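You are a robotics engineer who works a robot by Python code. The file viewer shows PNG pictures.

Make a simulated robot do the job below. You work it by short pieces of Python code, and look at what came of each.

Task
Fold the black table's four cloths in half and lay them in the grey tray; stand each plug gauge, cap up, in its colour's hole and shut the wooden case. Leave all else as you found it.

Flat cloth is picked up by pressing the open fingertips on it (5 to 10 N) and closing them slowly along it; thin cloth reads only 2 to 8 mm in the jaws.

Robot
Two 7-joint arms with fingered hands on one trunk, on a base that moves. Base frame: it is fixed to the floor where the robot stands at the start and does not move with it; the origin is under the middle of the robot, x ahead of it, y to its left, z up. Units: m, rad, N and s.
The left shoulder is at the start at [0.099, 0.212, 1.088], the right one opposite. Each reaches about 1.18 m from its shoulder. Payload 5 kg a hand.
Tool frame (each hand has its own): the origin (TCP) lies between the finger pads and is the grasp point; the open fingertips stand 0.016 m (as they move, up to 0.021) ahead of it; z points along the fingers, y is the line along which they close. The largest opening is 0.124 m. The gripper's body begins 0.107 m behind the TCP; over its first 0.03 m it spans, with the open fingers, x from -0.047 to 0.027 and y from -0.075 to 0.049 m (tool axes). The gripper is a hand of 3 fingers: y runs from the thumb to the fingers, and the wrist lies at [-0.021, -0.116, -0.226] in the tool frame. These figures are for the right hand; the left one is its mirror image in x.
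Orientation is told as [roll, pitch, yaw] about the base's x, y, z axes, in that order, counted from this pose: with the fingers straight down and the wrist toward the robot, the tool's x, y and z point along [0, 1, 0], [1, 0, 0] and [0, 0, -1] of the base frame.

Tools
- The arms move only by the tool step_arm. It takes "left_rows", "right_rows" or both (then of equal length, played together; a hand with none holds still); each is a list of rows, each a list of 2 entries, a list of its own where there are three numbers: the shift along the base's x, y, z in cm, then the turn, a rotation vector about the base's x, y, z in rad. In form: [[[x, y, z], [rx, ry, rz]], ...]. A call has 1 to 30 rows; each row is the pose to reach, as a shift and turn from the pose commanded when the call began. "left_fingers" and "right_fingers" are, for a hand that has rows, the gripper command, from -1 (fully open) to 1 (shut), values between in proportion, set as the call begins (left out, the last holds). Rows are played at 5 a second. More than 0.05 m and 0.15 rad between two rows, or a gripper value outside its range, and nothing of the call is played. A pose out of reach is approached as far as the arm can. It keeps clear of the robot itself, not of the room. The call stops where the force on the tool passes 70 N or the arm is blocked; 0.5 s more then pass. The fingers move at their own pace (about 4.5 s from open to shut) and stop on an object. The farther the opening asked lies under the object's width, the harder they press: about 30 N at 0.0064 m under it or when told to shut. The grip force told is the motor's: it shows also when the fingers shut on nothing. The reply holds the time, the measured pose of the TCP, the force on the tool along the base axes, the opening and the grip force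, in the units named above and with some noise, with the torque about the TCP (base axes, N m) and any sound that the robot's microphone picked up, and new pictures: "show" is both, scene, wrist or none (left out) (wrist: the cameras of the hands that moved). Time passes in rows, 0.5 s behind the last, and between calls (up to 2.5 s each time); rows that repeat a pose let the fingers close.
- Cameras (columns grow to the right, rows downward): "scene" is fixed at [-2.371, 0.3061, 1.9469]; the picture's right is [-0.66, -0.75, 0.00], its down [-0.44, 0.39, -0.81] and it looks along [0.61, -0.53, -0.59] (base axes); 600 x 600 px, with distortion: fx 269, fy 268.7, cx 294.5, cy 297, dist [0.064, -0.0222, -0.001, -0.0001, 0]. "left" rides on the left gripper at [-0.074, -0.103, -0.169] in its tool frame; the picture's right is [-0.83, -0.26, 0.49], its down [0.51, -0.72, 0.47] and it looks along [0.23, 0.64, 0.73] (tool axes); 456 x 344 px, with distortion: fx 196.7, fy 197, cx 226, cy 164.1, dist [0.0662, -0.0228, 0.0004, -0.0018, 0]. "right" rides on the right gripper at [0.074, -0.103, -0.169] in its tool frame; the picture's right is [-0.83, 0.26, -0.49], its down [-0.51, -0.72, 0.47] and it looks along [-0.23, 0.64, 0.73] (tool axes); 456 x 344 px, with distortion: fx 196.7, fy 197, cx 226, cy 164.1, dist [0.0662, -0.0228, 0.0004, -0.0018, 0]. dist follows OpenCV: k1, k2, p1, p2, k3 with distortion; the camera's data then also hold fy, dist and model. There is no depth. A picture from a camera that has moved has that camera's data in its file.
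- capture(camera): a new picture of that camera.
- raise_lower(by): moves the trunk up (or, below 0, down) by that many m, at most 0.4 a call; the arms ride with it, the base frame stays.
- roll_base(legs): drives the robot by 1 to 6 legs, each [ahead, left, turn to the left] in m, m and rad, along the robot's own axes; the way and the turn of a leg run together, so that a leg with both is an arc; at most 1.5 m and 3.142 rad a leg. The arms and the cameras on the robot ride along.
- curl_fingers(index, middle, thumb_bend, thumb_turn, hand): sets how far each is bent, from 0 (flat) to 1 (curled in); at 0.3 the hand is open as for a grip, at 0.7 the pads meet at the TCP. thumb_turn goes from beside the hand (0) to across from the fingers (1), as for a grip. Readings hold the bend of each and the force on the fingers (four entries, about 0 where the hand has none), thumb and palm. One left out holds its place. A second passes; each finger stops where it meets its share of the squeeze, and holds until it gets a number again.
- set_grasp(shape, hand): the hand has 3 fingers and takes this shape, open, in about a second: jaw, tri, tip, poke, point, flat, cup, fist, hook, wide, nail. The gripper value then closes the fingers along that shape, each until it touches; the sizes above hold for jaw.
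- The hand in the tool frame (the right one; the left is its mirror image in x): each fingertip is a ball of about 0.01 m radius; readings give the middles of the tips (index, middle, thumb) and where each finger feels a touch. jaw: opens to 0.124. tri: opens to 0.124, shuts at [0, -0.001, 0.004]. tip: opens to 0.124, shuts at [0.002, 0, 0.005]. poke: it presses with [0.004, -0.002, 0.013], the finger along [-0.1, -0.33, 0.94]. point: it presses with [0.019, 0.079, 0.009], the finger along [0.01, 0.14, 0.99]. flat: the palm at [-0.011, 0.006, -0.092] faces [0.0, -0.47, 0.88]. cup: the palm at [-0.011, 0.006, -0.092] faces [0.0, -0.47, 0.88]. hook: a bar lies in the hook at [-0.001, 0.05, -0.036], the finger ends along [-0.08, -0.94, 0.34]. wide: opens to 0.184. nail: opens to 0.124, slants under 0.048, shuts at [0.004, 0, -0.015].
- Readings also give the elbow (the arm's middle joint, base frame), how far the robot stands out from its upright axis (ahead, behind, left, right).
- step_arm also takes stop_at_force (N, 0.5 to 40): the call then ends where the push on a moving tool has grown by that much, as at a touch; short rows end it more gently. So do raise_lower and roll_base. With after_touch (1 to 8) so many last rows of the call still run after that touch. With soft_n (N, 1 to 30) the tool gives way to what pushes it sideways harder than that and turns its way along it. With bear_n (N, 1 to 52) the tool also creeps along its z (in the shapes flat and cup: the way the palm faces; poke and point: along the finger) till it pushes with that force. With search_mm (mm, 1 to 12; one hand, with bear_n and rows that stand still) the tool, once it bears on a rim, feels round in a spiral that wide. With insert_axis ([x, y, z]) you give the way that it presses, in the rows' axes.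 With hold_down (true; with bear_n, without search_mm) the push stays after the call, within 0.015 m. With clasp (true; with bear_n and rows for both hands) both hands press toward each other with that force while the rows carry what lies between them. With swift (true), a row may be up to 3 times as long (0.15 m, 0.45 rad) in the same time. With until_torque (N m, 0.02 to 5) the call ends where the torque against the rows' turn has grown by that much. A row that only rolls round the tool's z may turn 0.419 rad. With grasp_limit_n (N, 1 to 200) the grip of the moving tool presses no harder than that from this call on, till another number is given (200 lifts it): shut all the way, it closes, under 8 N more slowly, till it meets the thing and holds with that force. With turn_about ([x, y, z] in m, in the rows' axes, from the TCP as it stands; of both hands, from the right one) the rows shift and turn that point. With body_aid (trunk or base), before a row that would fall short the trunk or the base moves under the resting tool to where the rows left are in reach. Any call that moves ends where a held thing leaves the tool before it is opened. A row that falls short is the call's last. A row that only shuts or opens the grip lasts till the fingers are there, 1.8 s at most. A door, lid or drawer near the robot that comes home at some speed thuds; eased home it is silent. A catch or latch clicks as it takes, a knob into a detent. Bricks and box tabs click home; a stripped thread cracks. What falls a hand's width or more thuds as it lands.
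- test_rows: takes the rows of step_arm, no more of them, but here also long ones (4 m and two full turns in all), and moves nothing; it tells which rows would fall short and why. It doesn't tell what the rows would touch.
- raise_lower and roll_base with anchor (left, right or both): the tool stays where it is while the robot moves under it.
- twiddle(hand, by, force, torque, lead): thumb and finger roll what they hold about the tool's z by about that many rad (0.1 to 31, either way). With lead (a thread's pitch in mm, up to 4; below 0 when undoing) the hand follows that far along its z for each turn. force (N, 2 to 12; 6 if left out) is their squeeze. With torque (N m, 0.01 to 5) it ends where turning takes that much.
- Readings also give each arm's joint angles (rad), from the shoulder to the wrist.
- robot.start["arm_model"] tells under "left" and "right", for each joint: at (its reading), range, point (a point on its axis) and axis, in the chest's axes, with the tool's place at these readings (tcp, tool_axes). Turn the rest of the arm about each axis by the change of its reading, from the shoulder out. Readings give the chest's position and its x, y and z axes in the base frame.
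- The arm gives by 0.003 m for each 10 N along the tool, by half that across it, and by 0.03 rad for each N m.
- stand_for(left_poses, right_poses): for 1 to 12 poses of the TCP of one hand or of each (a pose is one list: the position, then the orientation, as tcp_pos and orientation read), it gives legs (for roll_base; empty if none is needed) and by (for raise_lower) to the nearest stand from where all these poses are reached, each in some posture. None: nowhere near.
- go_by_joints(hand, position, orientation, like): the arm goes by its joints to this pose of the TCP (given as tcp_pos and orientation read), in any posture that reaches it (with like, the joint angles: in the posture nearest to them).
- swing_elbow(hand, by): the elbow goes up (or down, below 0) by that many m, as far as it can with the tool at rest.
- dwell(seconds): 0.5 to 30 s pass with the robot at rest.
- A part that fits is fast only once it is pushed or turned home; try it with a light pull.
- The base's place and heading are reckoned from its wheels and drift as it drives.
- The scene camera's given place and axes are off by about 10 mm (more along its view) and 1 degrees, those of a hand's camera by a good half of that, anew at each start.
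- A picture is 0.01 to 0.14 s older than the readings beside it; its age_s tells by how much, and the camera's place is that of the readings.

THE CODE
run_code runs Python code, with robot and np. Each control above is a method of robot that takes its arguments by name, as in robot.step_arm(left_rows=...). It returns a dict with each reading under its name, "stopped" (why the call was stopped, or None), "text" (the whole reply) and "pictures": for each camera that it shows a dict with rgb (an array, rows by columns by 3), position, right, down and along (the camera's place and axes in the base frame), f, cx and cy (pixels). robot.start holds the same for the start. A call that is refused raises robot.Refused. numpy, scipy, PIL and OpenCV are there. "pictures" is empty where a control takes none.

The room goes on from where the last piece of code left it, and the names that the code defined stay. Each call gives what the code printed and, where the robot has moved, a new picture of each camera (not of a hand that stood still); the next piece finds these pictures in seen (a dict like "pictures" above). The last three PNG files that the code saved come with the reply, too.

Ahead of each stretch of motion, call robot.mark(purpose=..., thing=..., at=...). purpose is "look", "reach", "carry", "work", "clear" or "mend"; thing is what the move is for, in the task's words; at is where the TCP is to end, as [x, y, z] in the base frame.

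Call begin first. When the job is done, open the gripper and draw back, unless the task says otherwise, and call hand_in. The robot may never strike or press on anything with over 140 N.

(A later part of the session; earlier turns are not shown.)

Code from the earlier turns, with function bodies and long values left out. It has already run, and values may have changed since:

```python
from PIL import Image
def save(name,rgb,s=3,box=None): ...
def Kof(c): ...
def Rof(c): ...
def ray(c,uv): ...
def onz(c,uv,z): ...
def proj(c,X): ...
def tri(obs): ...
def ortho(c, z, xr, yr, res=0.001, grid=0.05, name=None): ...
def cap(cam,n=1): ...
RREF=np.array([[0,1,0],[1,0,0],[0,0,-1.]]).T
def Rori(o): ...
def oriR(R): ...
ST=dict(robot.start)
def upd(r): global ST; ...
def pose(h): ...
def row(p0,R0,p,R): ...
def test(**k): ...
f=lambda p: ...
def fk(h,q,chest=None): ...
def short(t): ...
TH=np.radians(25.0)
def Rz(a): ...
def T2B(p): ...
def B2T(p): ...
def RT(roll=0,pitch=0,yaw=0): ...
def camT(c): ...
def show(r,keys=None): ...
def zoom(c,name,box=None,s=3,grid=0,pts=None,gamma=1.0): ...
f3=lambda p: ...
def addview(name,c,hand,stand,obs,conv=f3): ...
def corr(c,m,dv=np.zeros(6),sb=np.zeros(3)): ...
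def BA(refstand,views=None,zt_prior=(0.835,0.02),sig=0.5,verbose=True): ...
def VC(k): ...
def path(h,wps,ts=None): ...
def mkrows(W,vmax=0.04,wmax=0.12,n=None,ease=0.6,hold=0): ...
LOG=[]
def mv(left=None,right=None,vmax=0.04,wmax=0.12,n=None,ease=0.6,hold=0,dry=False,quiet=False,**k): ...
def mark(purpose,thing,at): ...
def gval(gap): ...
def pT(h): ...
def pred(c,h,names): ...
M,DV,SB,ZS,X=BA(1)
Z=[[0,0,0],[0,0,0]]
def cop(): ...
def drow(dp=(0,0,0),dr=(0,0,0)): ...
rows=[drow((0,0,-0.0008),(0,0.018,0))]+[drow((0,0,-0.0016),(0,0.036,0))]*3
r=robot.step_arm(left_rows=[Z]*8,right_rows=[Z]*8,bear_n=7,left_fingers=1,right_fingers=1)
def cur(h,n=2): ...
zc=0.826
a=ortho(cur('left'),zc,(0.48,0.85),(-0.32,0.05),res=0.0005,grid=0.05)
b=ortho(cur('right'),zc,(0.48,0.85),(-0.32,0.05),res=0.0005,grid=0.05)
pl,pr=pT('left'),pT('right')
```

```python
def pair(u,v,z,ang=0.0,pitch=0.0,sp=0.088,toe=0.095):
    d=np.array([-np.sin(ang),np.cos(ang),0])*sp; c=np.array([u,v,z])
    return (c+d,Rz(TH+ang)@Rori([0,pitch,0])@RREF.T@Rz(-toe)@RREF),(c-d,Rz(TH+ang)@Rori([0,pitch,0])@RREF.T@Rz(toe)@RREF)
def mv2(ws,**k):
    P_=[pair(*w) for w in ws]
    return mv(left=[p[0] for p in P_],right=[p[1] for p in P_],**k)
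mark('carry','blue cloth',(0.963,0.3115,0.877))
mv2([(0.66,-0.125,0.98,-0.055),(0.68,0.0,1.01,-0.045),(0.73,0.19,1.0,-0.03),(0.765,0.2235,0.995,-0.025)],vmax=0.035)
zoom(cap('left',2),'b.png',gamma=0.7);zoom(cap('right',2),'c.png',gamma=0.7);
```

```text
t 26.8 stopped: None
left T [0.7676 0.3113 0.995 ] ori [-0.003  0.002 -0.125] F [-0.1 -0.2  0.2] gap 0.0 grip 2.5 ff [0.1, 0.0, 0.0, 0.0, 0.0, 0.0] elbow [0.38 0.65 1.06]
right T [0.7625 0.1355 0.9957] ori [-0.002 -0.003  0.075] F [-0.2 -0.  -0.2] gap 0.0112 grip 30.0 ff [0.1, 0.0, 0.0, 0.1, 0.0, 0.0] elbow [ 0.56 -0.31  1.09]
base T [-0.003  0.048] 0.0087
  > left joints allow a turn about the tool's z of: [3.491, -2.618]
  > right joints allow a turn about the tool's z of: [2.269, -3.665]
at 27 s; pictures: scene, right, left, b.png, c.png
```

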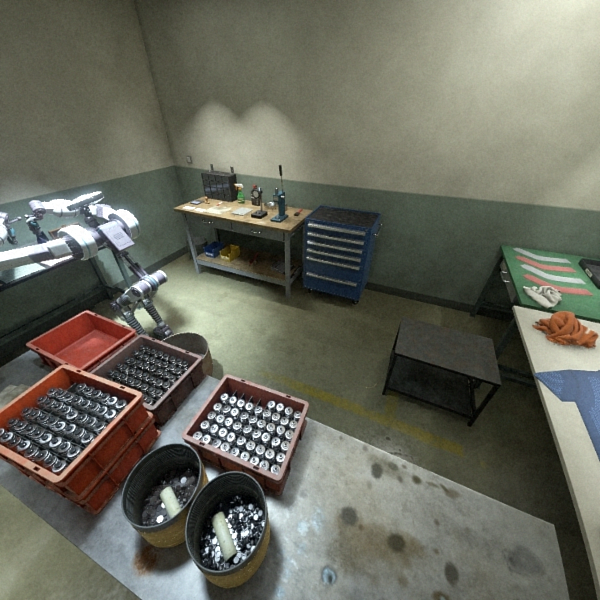

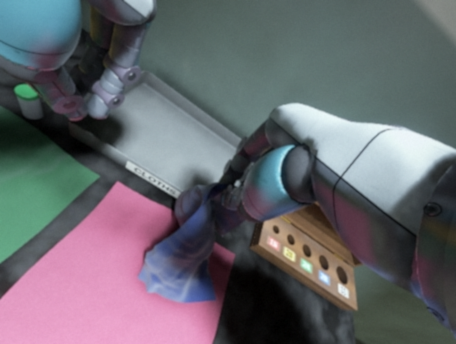

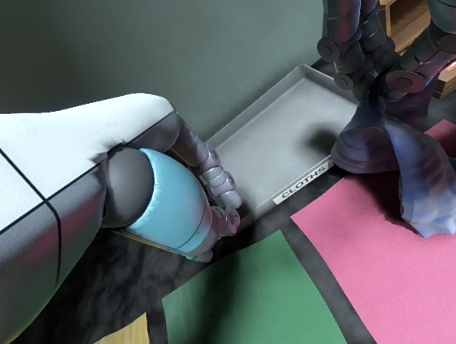

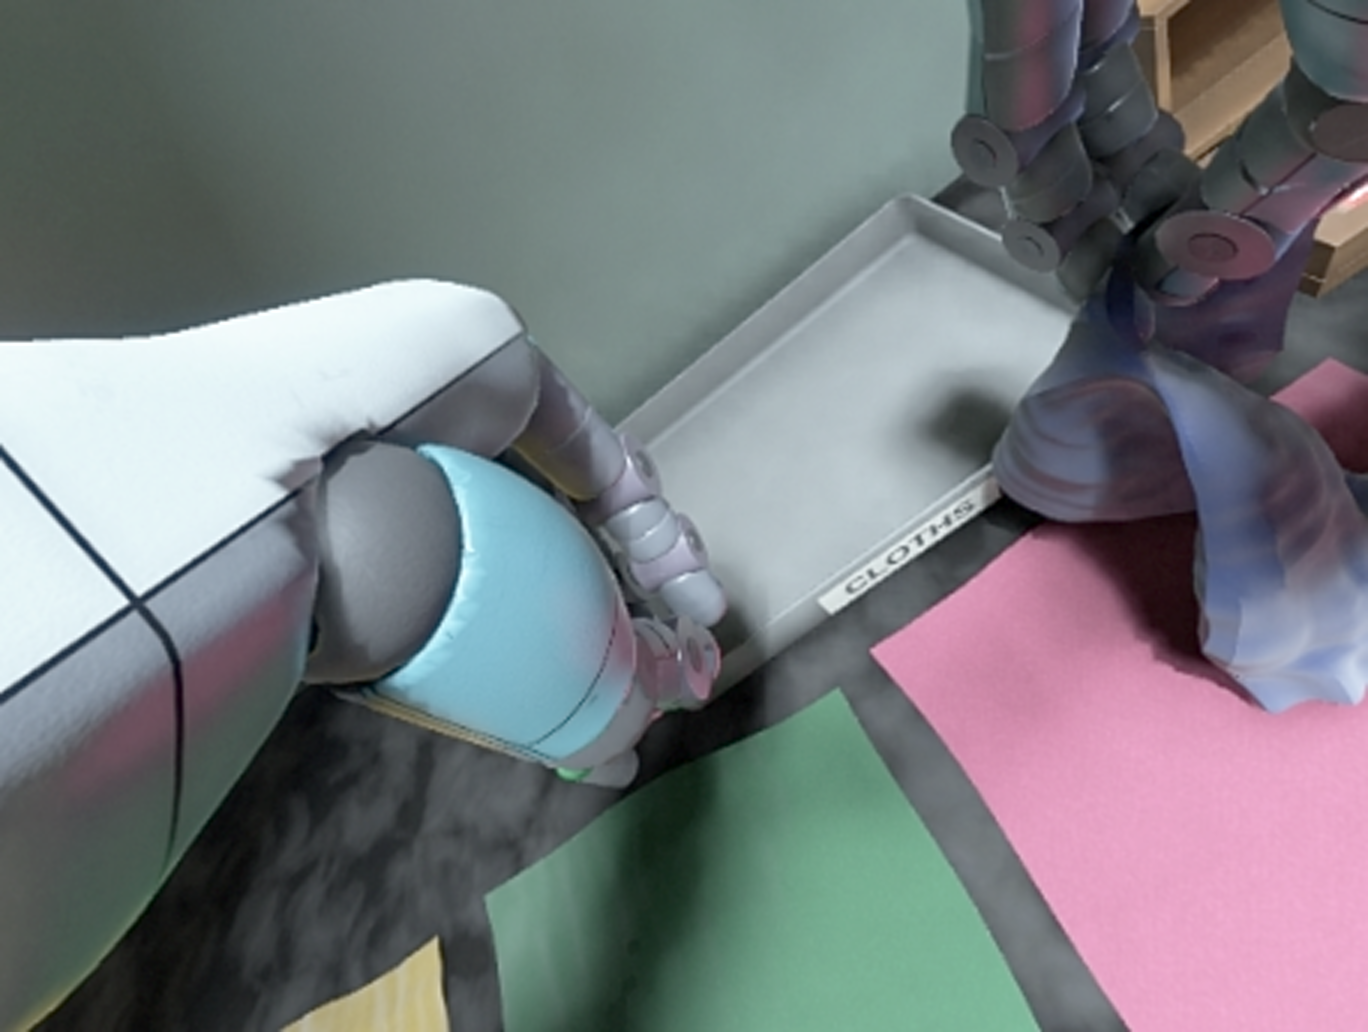

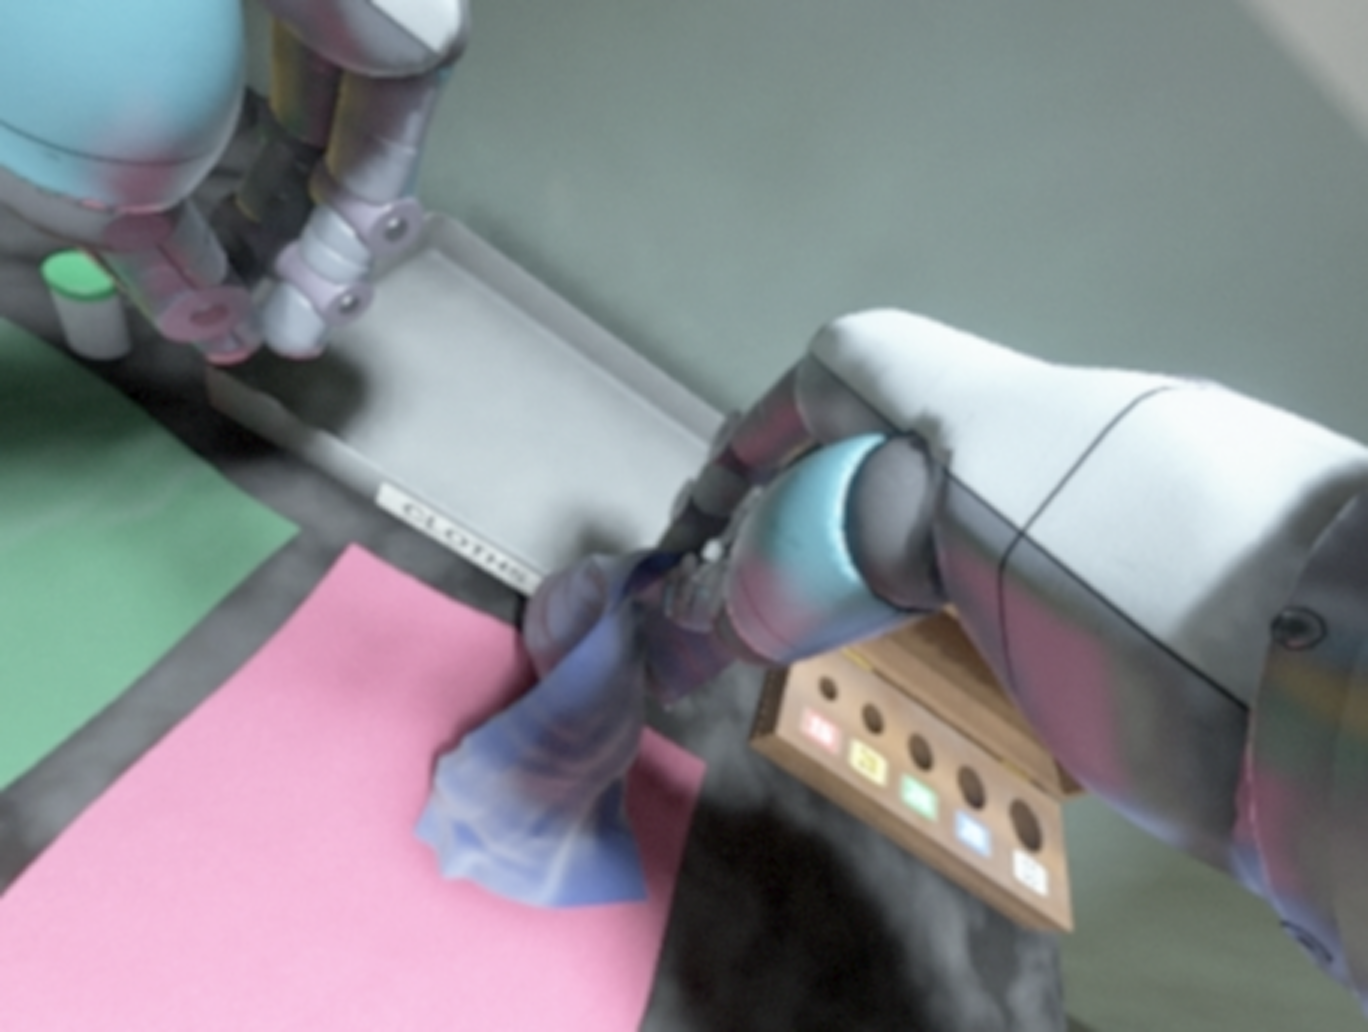

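```python
for r in LOG[-2:]:
    print(r['left_fingertips'],r['left_bend'],r['right_fingertips'],r['right_bend'])
print(LOG[-1]['text'])
zoom(cap('left',4),'a.png',(300,40,456,270),5,gamma=0.6);zoom(cap('right',4),'b.png',(110,130,290,320),6,gamma=0.6);
```

```text
[[-0.0078, 0.0222, 0.0041], [0.0149, -0.0061, 0.0013], [-0.0012, 0.0069, -0.0013]] [0.63, 0.74, 0.7, 1.0] [[0.0095, 0.0218, 0.004], [-0.0153, 0.0209, 0.0026], [0.0006, 0.0061, -0.0008]] [0.63, 0.64, 0.7, 1.0]
[[-0.0088, 0.0091, 0.0049], [0.0147, 0.0055, 0.0046], [0.0006, -0.007, 0.0025]] [0.7, 0.71, 0.71, 1.0] [[0.0095, 0.0218, 0.004], [-0.0153, 0.0209, 0.0026], [0.0002, 0.006, -0.0007]] [0.63, 0.64, 0.7, 1.0]
t: 26.8
left_tcp_pos: [0.5641, 0.6065, 0.995]
left_orientation: [-0.003, 0.002, 0.311]
left_ft_force: [0.0, -0.2, 0.2]
left_moment: [0.03, 0.01, 0.02]
left_finger_gap: 0.0
left_gripper_force: 2.5
left_shape: jaw
left_bend: [0.7, 0.71, 0.71, 1.0]
left_finger forces: [0.1, 0.0, 0.0, 0.0, 0.0, 0.0]
left_fingertips: [[-0.0088, 0.0091, 0.0049], [0.0147, 0.0055, 0.0046], [0.0006, -0.007, 0.0025]]
left_joint angles: [2.021, 0.998, -1.049, 1.934, 1.173, -1.473, 0.723]
left_elbow: [0.0669, 0.748, 1.0552]
right_tcp_pos: [0.6338, 0.4451, 0.9957]
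right_orientation: [-0.002, -0.003, 0.511]
right_ft_force: [-0.2, -0.1, -0.2]
right_moment: [0.02, -0.04, 0.0]
right_finger_gap: 0.0112
right_gripper_force: 30.0
right_shape: jaw
right_bend: [0.63, 0.64, 0.7, 1.0]
right_finger forces: [0.1, 0.0, 0.0, 0.1, 0.0, 0.0]
right_fingertips: [[0.0095, 0.0218, 0.004], [-0.0153, 0.0209, 0.0026], [0.0002, 0.006, -0.0007]]
right_joint angles: [2.171, 0.386, -1.251, 1.812, 0.981, -1.693, 1.222]
right_elbow: [0.6329, -0.0419, 1.086]
left joints allow a turn about the tool's z of: [3.491, -2.618]
right joints allow a turn about the tool's z of: [2.269, -3.665]
trunk travel left (down, up): [-0.277, 0.286]
robot x, y, heading: [-0.0227, 0.0424, 0.445]
stands out: [0.84, 0.3, 0.69, 0.44]
chest position: [0.052, 0.0798, 1.1004]
chest axes: [[0.7301, 0.3473, -0.5884], [-0.4295, 0.9031, 0.0001], [0.5314, 0.2527, 0.8085]]
at 27 s; pictures: a.png, b.png
```

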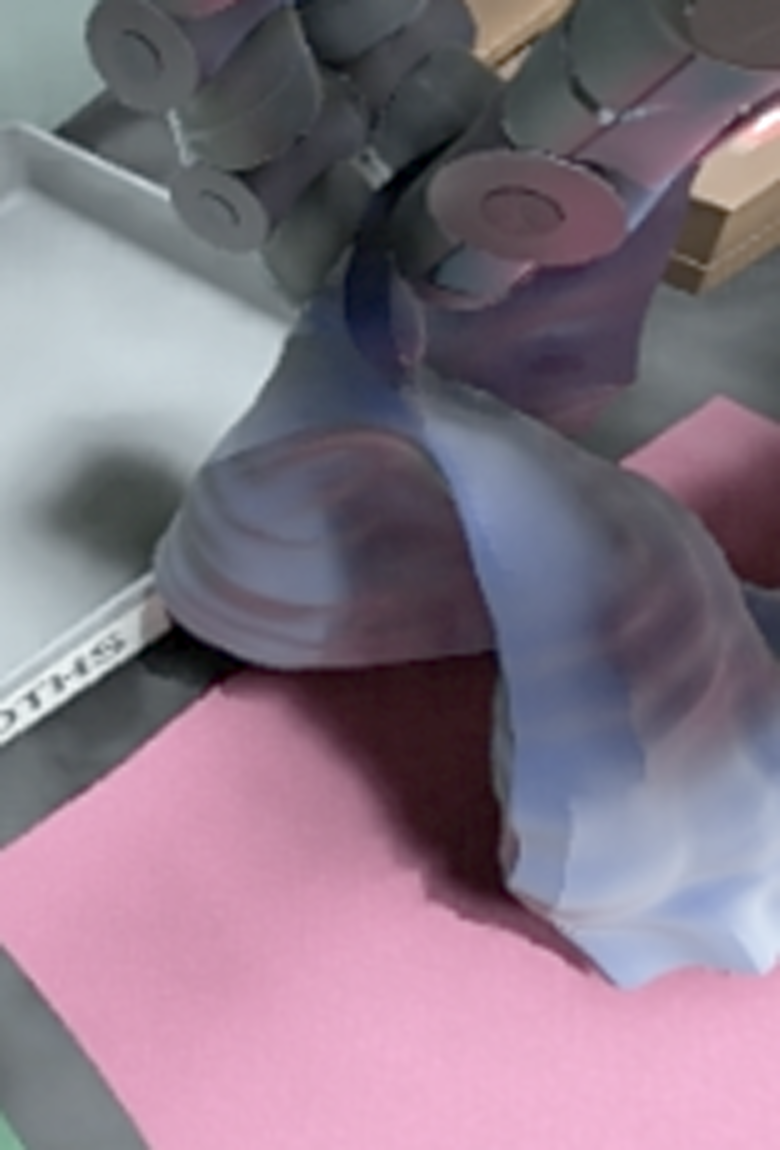

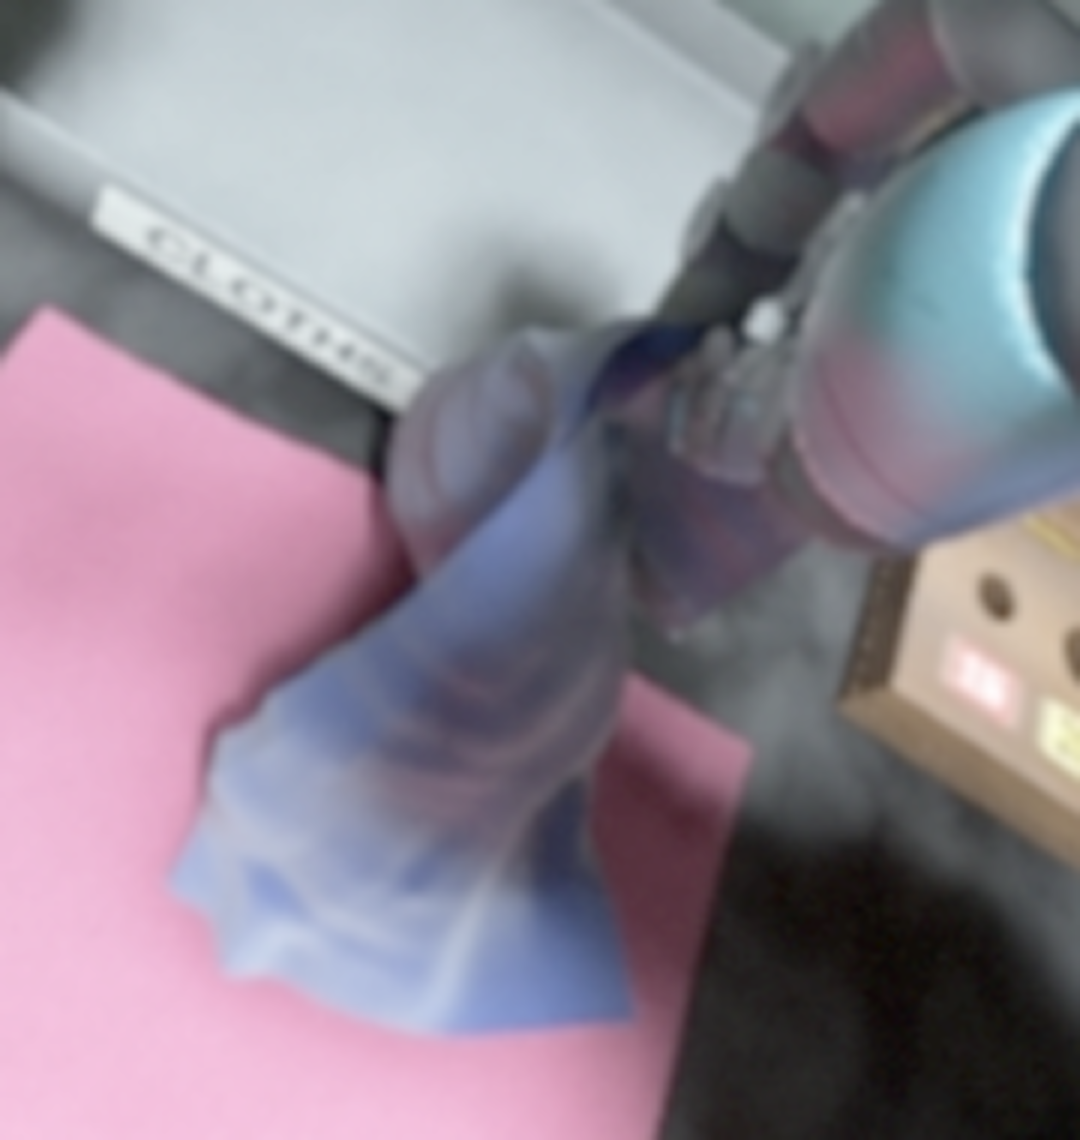

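```python
mark('mend','blue cloth',(0.655,-0.225,0.89))
mv(right=[((0.70,0.06,1.075),RT(0,0,0.06)),((0.66,-0.03,1.06),RT(0,0,0.05)),((0.655,-0.14,0.98),RT(0,0,0.04)),((0.655,-0.228,0.90),RT(0,0,0.04))],
   left=[((0.73,0.28,1.02),RT(0,0,-0.13)),((0.70,0.22,1.02),RT(0,0,-0.14)),((0.67,0.14,1.0),RT(0,0,-0.15)),((0.655,0.06,0.97),RT(0,0,-0.15))],vmax=0.028,left_fingers=gval(0.09))
def look(xr=(0.48,0.85),yr=(-0.32,0.1),z=0.826,gamma=0.7,res=0.0006):
    global CL,CR
    CL=cur('left',3); CR=cur('right',3)
    ims=[ortho(dict(c,rgb=(255*(c['rgb']/255.)**gamma).astype(np.uint8)),z,xr,yr,res=res,grid=0.05) for c in(CL,CR)]
    Image.fromarray(np.hstack(ims)).save('a.png'); zoom(CL,'b.png',gamma=gamma); zoom(CR,'c.png',gamma=gamma)
look()
```

```text
t 32.2 stopped: None
left T [0.6549 0.0596 0.9701] ori [-0.002 -0.002 -0.148] F [ 0.2  0.  -0.2] gap 0.091 grip 0.1 ff [0.1, 0.0, 0.0, 0.0, 0.0, 0.1] elbow [0.5  0.52 1.05]
right T [ 0.656  -0.2287  0.9002] ori [0.003 0.003 0.04 ] F [-0.1  0.   0. ] gap 0.0112 grip 29.8 ff [0.1, 0.0, 0.1, 0.1, 0.0, 0.0] elbow [ 0.28 -0.6   1.05]
base T [-0.003  0.048] 0.0087
  > left joints allow a turn about the tool's z of: [4.014, -2.094]
  > right joints allow a turn about the tool's z of: [1.92, -3.84]
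at 32 s; pictures: scene, right, left, a.png, b.png, c.png
```

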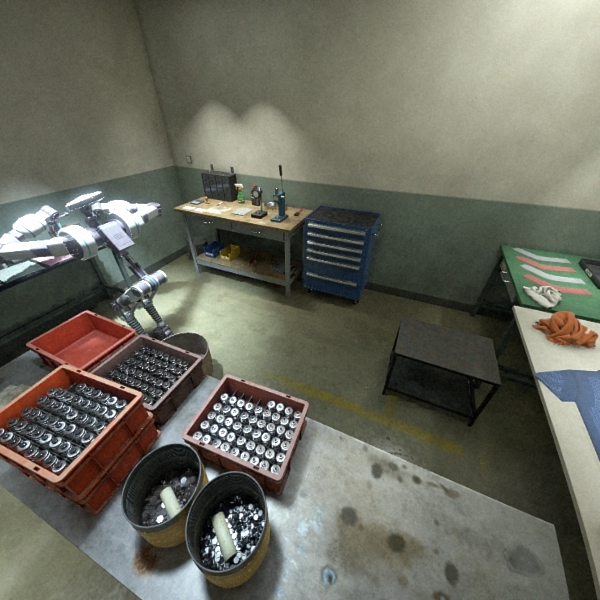

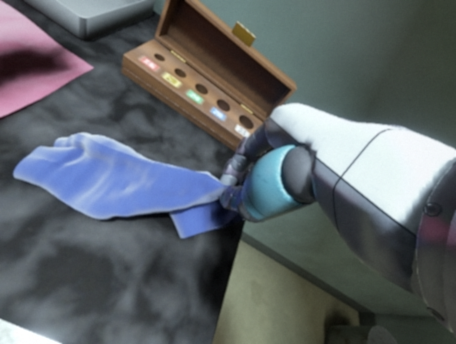

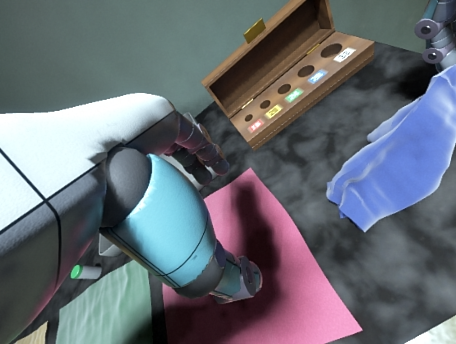

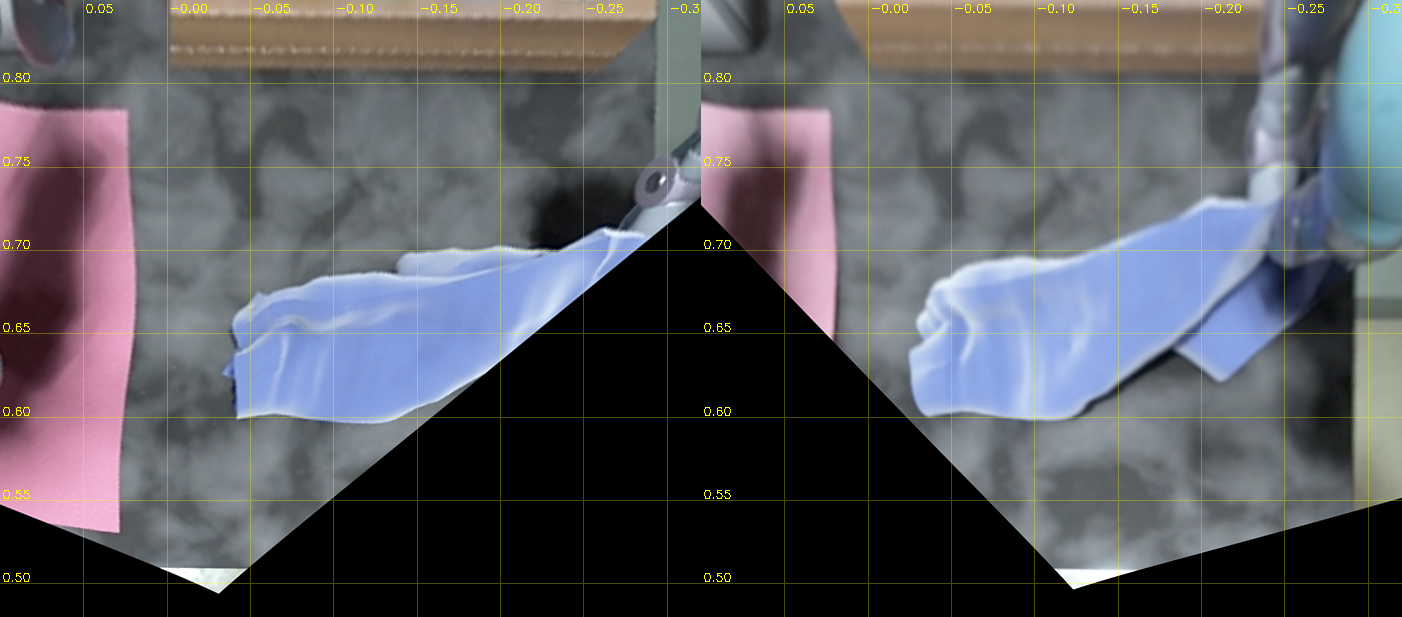

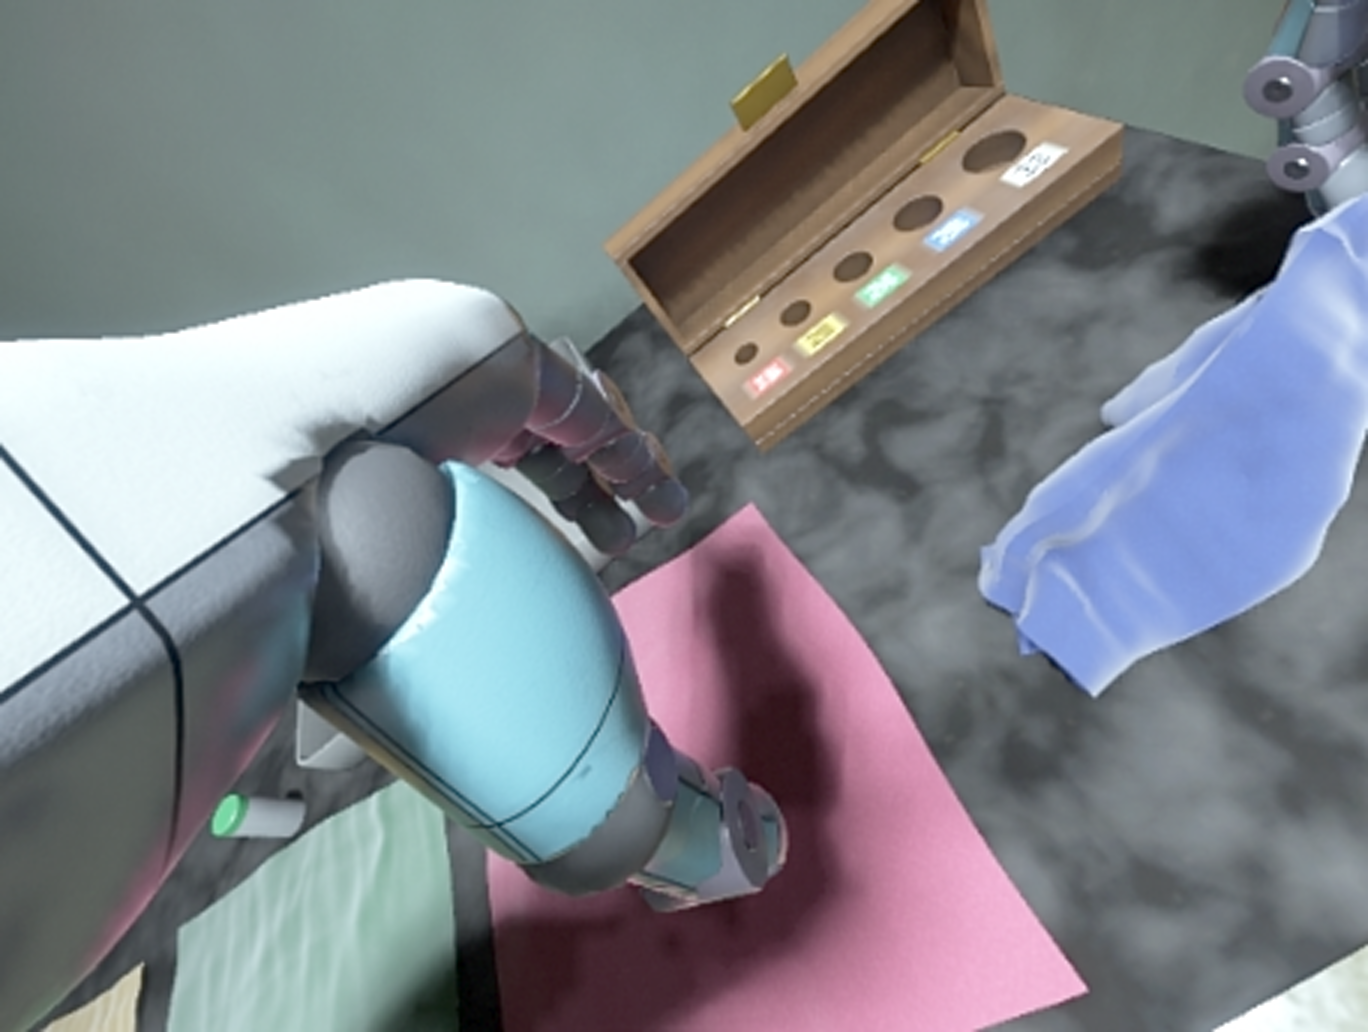

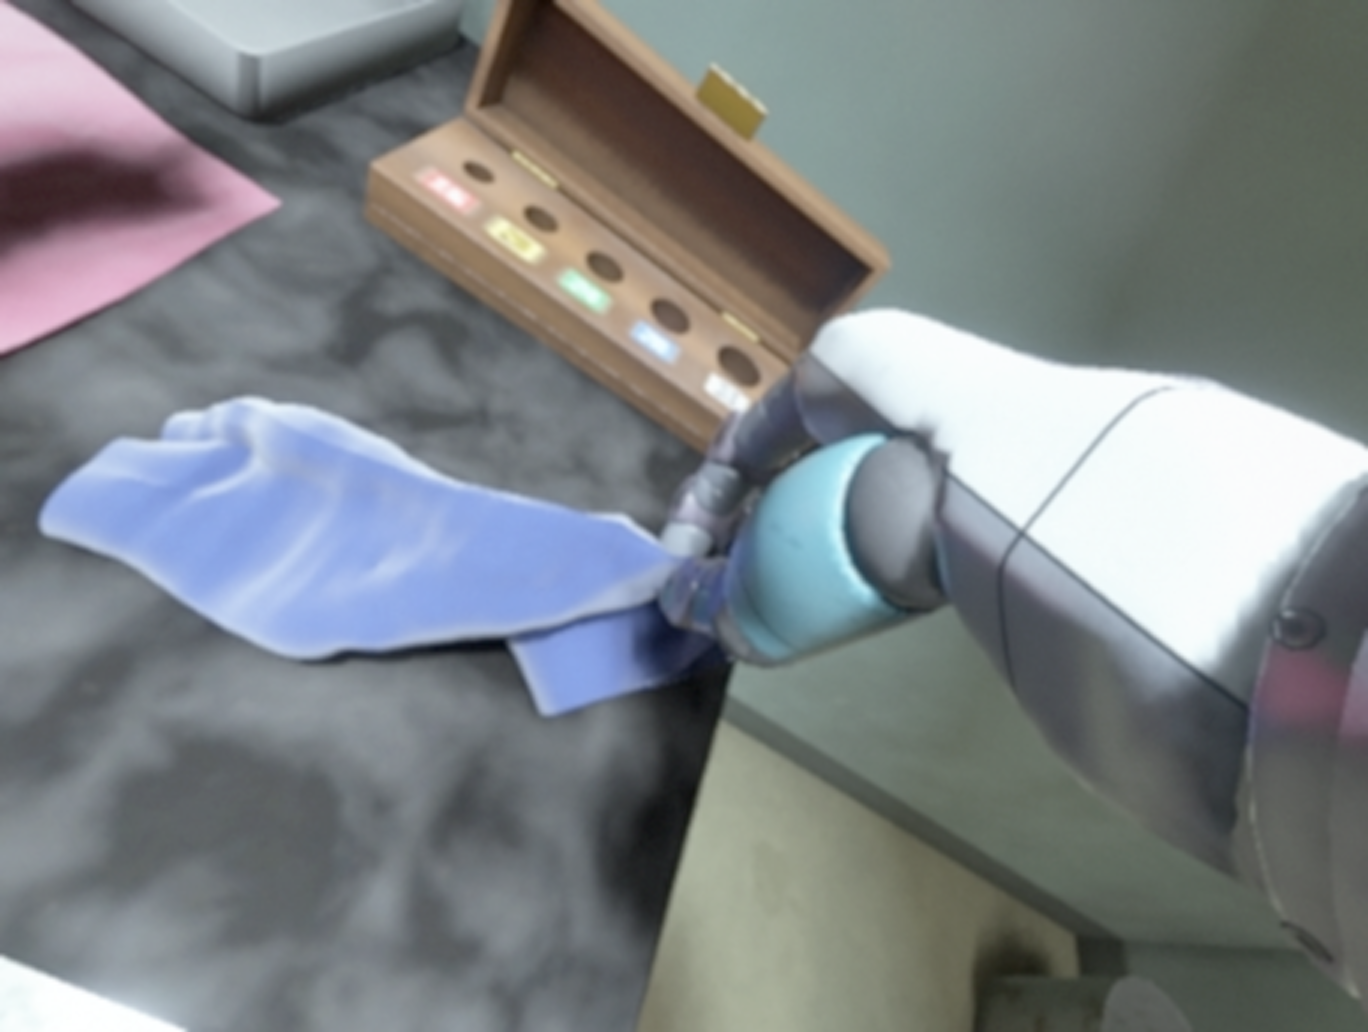

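```python
mark('mend','blue cloth',(0.715,-0.222,0.852))
mv(right=[((0.69,-0.228,0.875),RT(0,0,0.04)),((0.715,-0.224,0.852),RT(0,0,0.04))],left=[((0.635,0.03,0.95),RT(0,0,-0.15)),((0.615,0.0,0.93),RT(0,0,-0.15))],vmax=0.018,left_fingers=gval(0.06),quiet=True)
r=robot.step_arm(right_rows=[Z],right_fingers=gval(0.05)); upd(r)
mv(right=[((0.71,-0.226,0.895),RT(0,0,0.04)),((0.65,-0.235,0.93),RT(0,0,0.04))],vmax=0.025,right_fingers=gval(0.06))
look()
```

```text
t 37.4 stopped: None
left T [6.152e-01 3.000e-04 9.304e-01] ori [ 0.005  0.002 -0.148] F [ 0.   0.3 -0.3] gap 0.0598 grip 0.0 ff [0.0, 0.0, 0.0, 0.0, 0.0, 0.0] elbow [0.53 0.46 1.03]
right T [ 0.6501 -0.2361  0.9298] ori [-0.004  0.     0.041] F [ 0.1  0.  -0.3] gap 0.0581 grip 0.1 ff [0.1, 0.1, 0.0, 0.0, 0.0, 0.0] elbow [ 0.27 -0.61  1.06]
base T [-0.003  0.048] 0.0087
  > right joints allow a turn about the tool's z of: [1.92, -3.84]
at 37 s; pictures: scene, right, left, a.png, b.png, c.png
```

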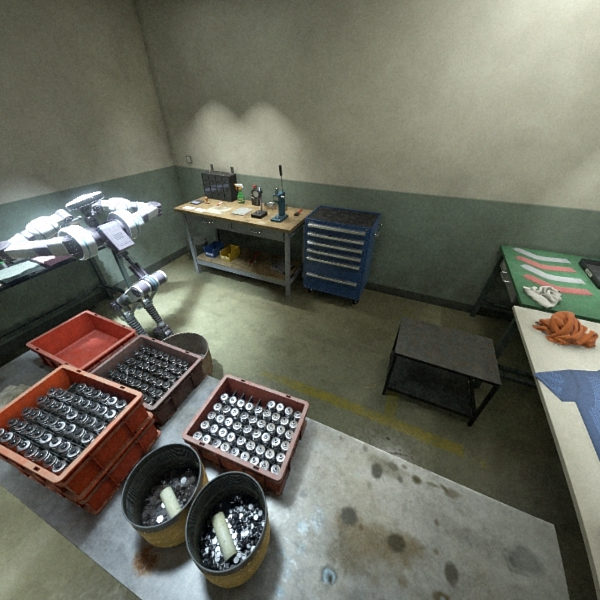

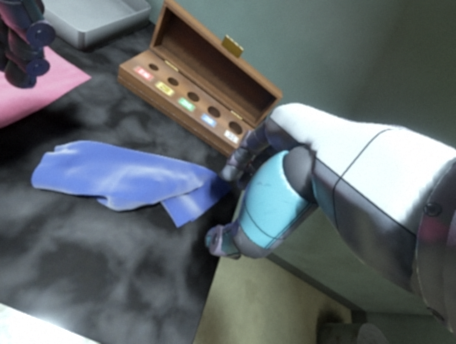

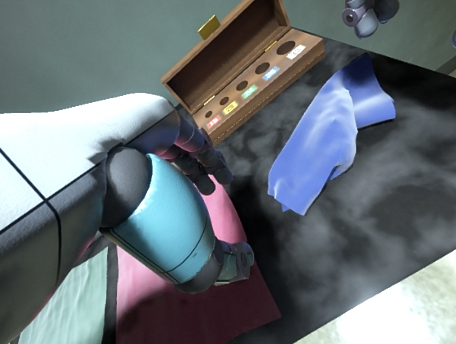

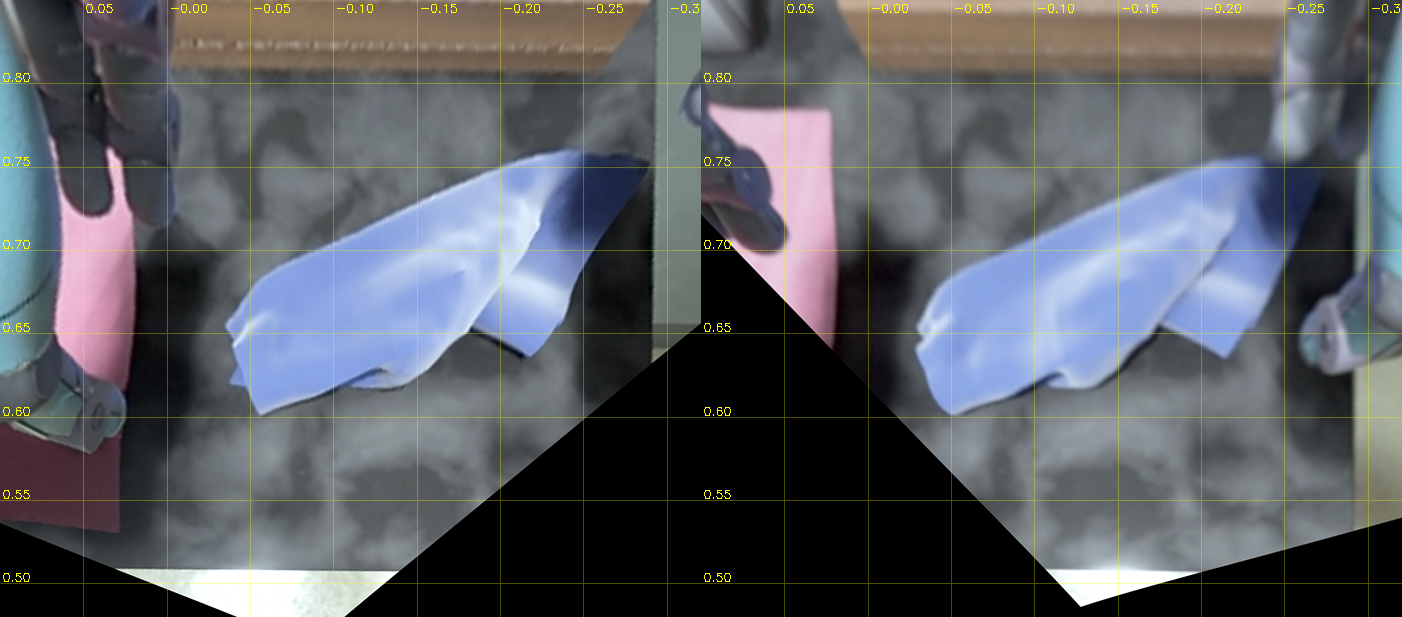

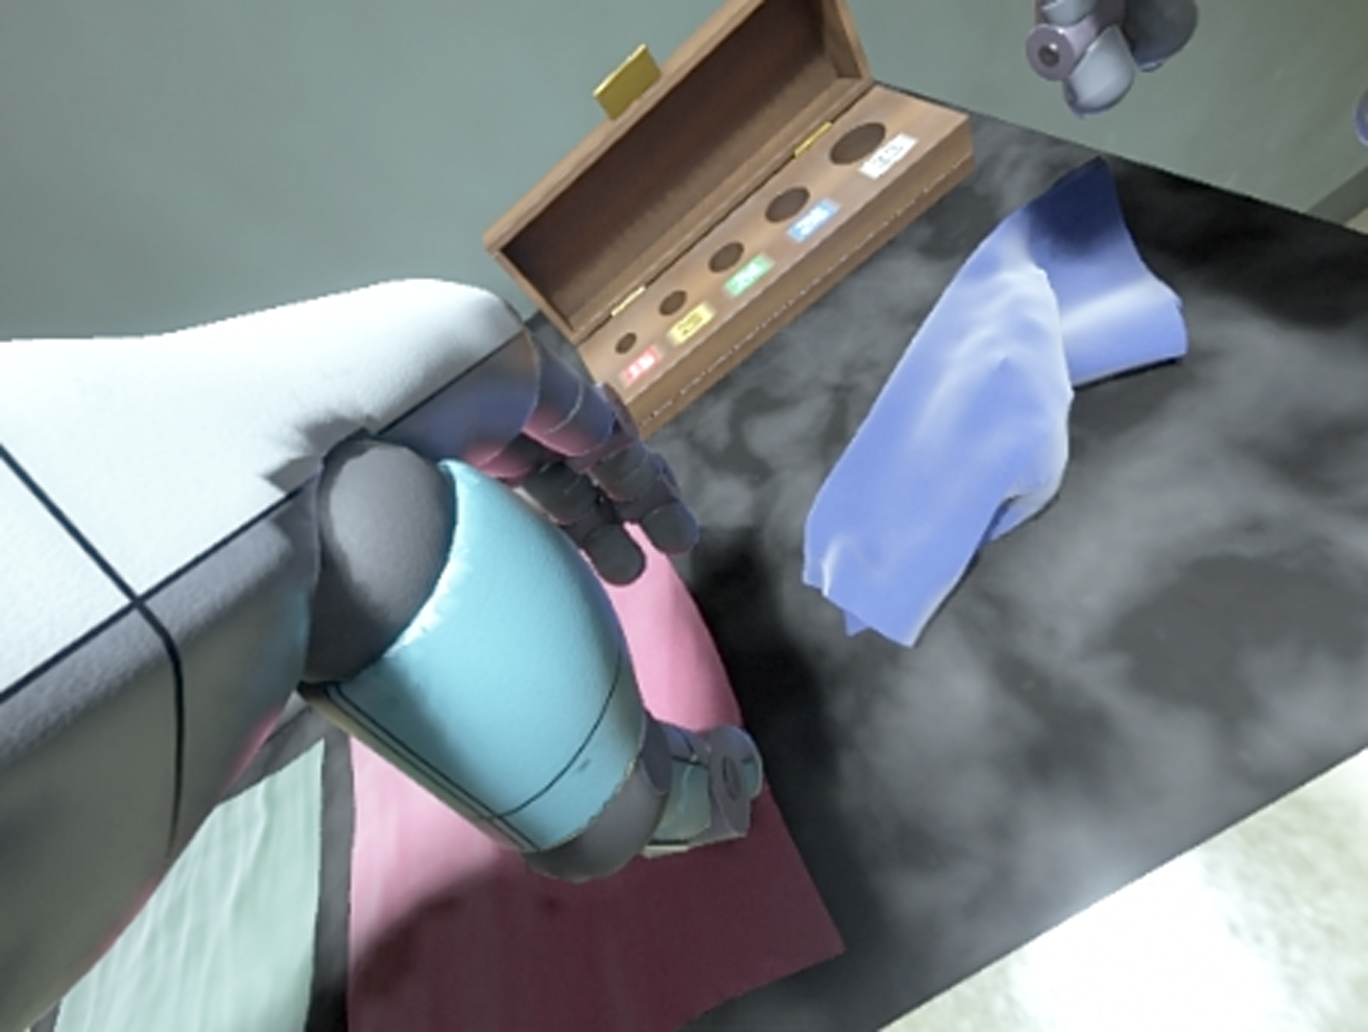

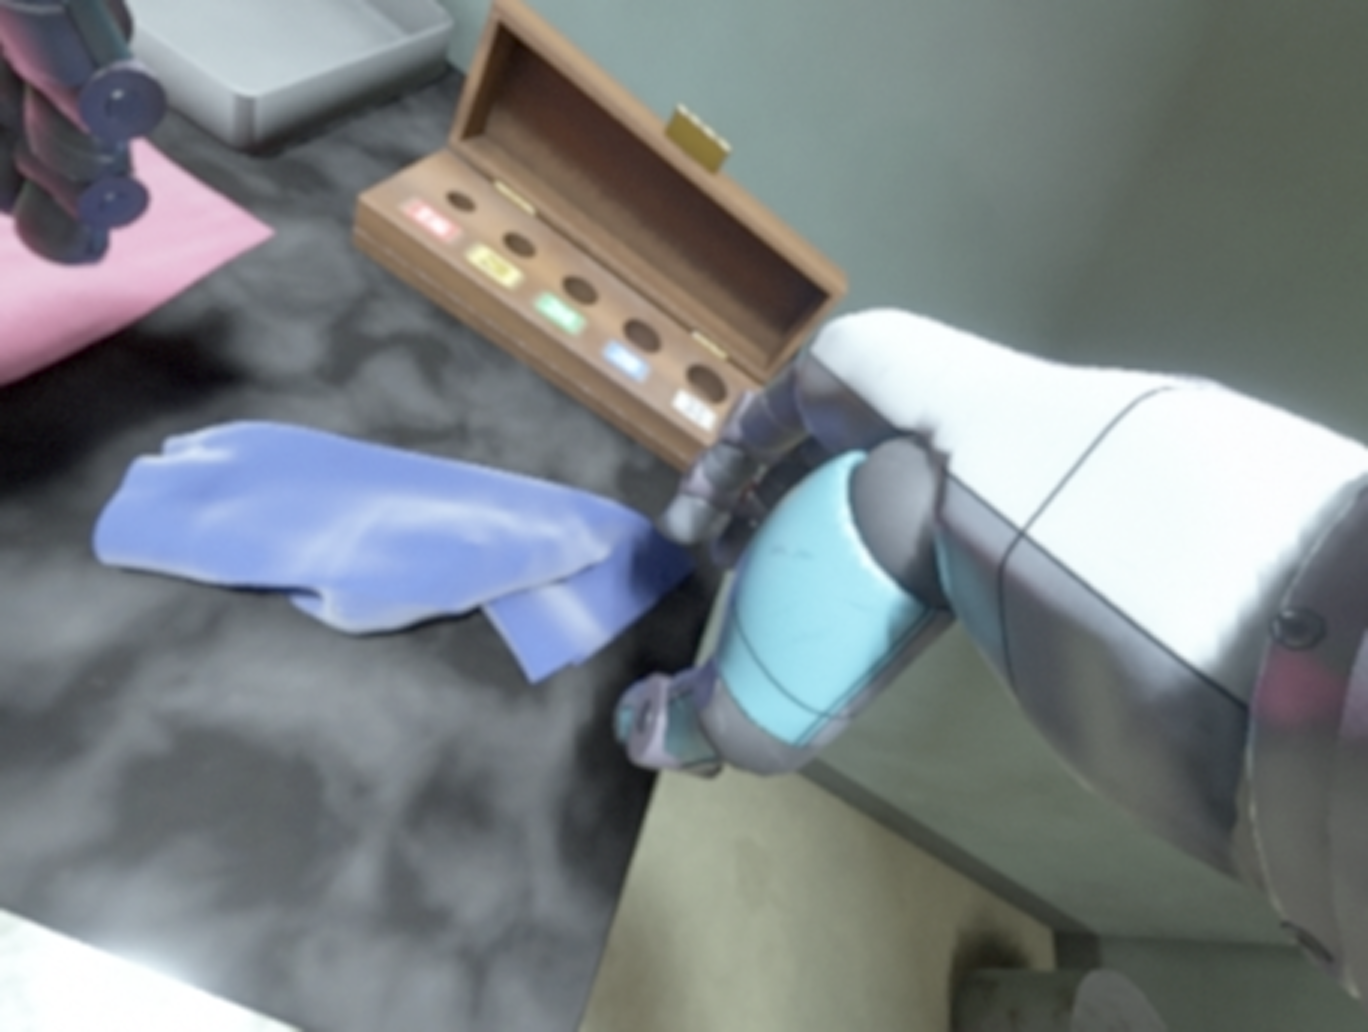

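```python
mark('mend','blue cloth',(0.728,-0.233,0.84))
mv(right=[((0.715,-0.233,0.885),RT(0,0.02,-0.08)),((0.728,-0.233,0.849),RT(0,0.03,-0.1))],vmax=0.025,right_fingers=gval(0.042),quiet=True)
r=robot.step_arm(right_rows=[Z]*6,bear_n=8); show(r); cop(); print(ST['left_fingertips'],ST['right_fingertips'])
look()
```

```text
t 40.5 stopped: None
left T [6.146e-01 5.000e-04 9.305e-01] ori [ 0.005  0.002 -0.148] F [0.3 0.1 0.1] gap 0.0598 grip 0.1 ff [0.0, 0.0, 0.0, 0.0, 0.0, 0.0] elbow [0.53 0.46 1.03]
right T [ 0.728  -0.2331  0.838 ] ori [ 0.007  0.016 -0.102] F [ 0.2 -0.7  7.6] gap 0.0419 grip 0.0 ff [7.6, 0.0, 0.1, 0.0, 0.0, 0.1] elbow [ 0.33 -0.58  1.02]
base T [-0.003  0.048] 0.0087
  > right joints allow a turn about the tool's z of: [1.92, -3.84]
left [0.27 0.1  0.1 ] cop u,v -0.58 -0.061 [[-0.0126, 0.0211, 0.0154], None, None]
right [ 0.24 -0.66  7.6 ] cop u,v 0.029 0.001 [[0.0129, 0.0309, 0.0162], None, None]
[[-0.0083, 0.039, 0.0051], [0.0148, 0.0398, 0.0047], [0.0002, -0.041, 0.0034]] [[0.0079, 0.03, 0.005], [-0.0159, 0.0295, 0.0046], [-0.0001, -0.0324, 0.0039]]
at 41 s; pictures: scene, right, a.png, b.png, c.png
```

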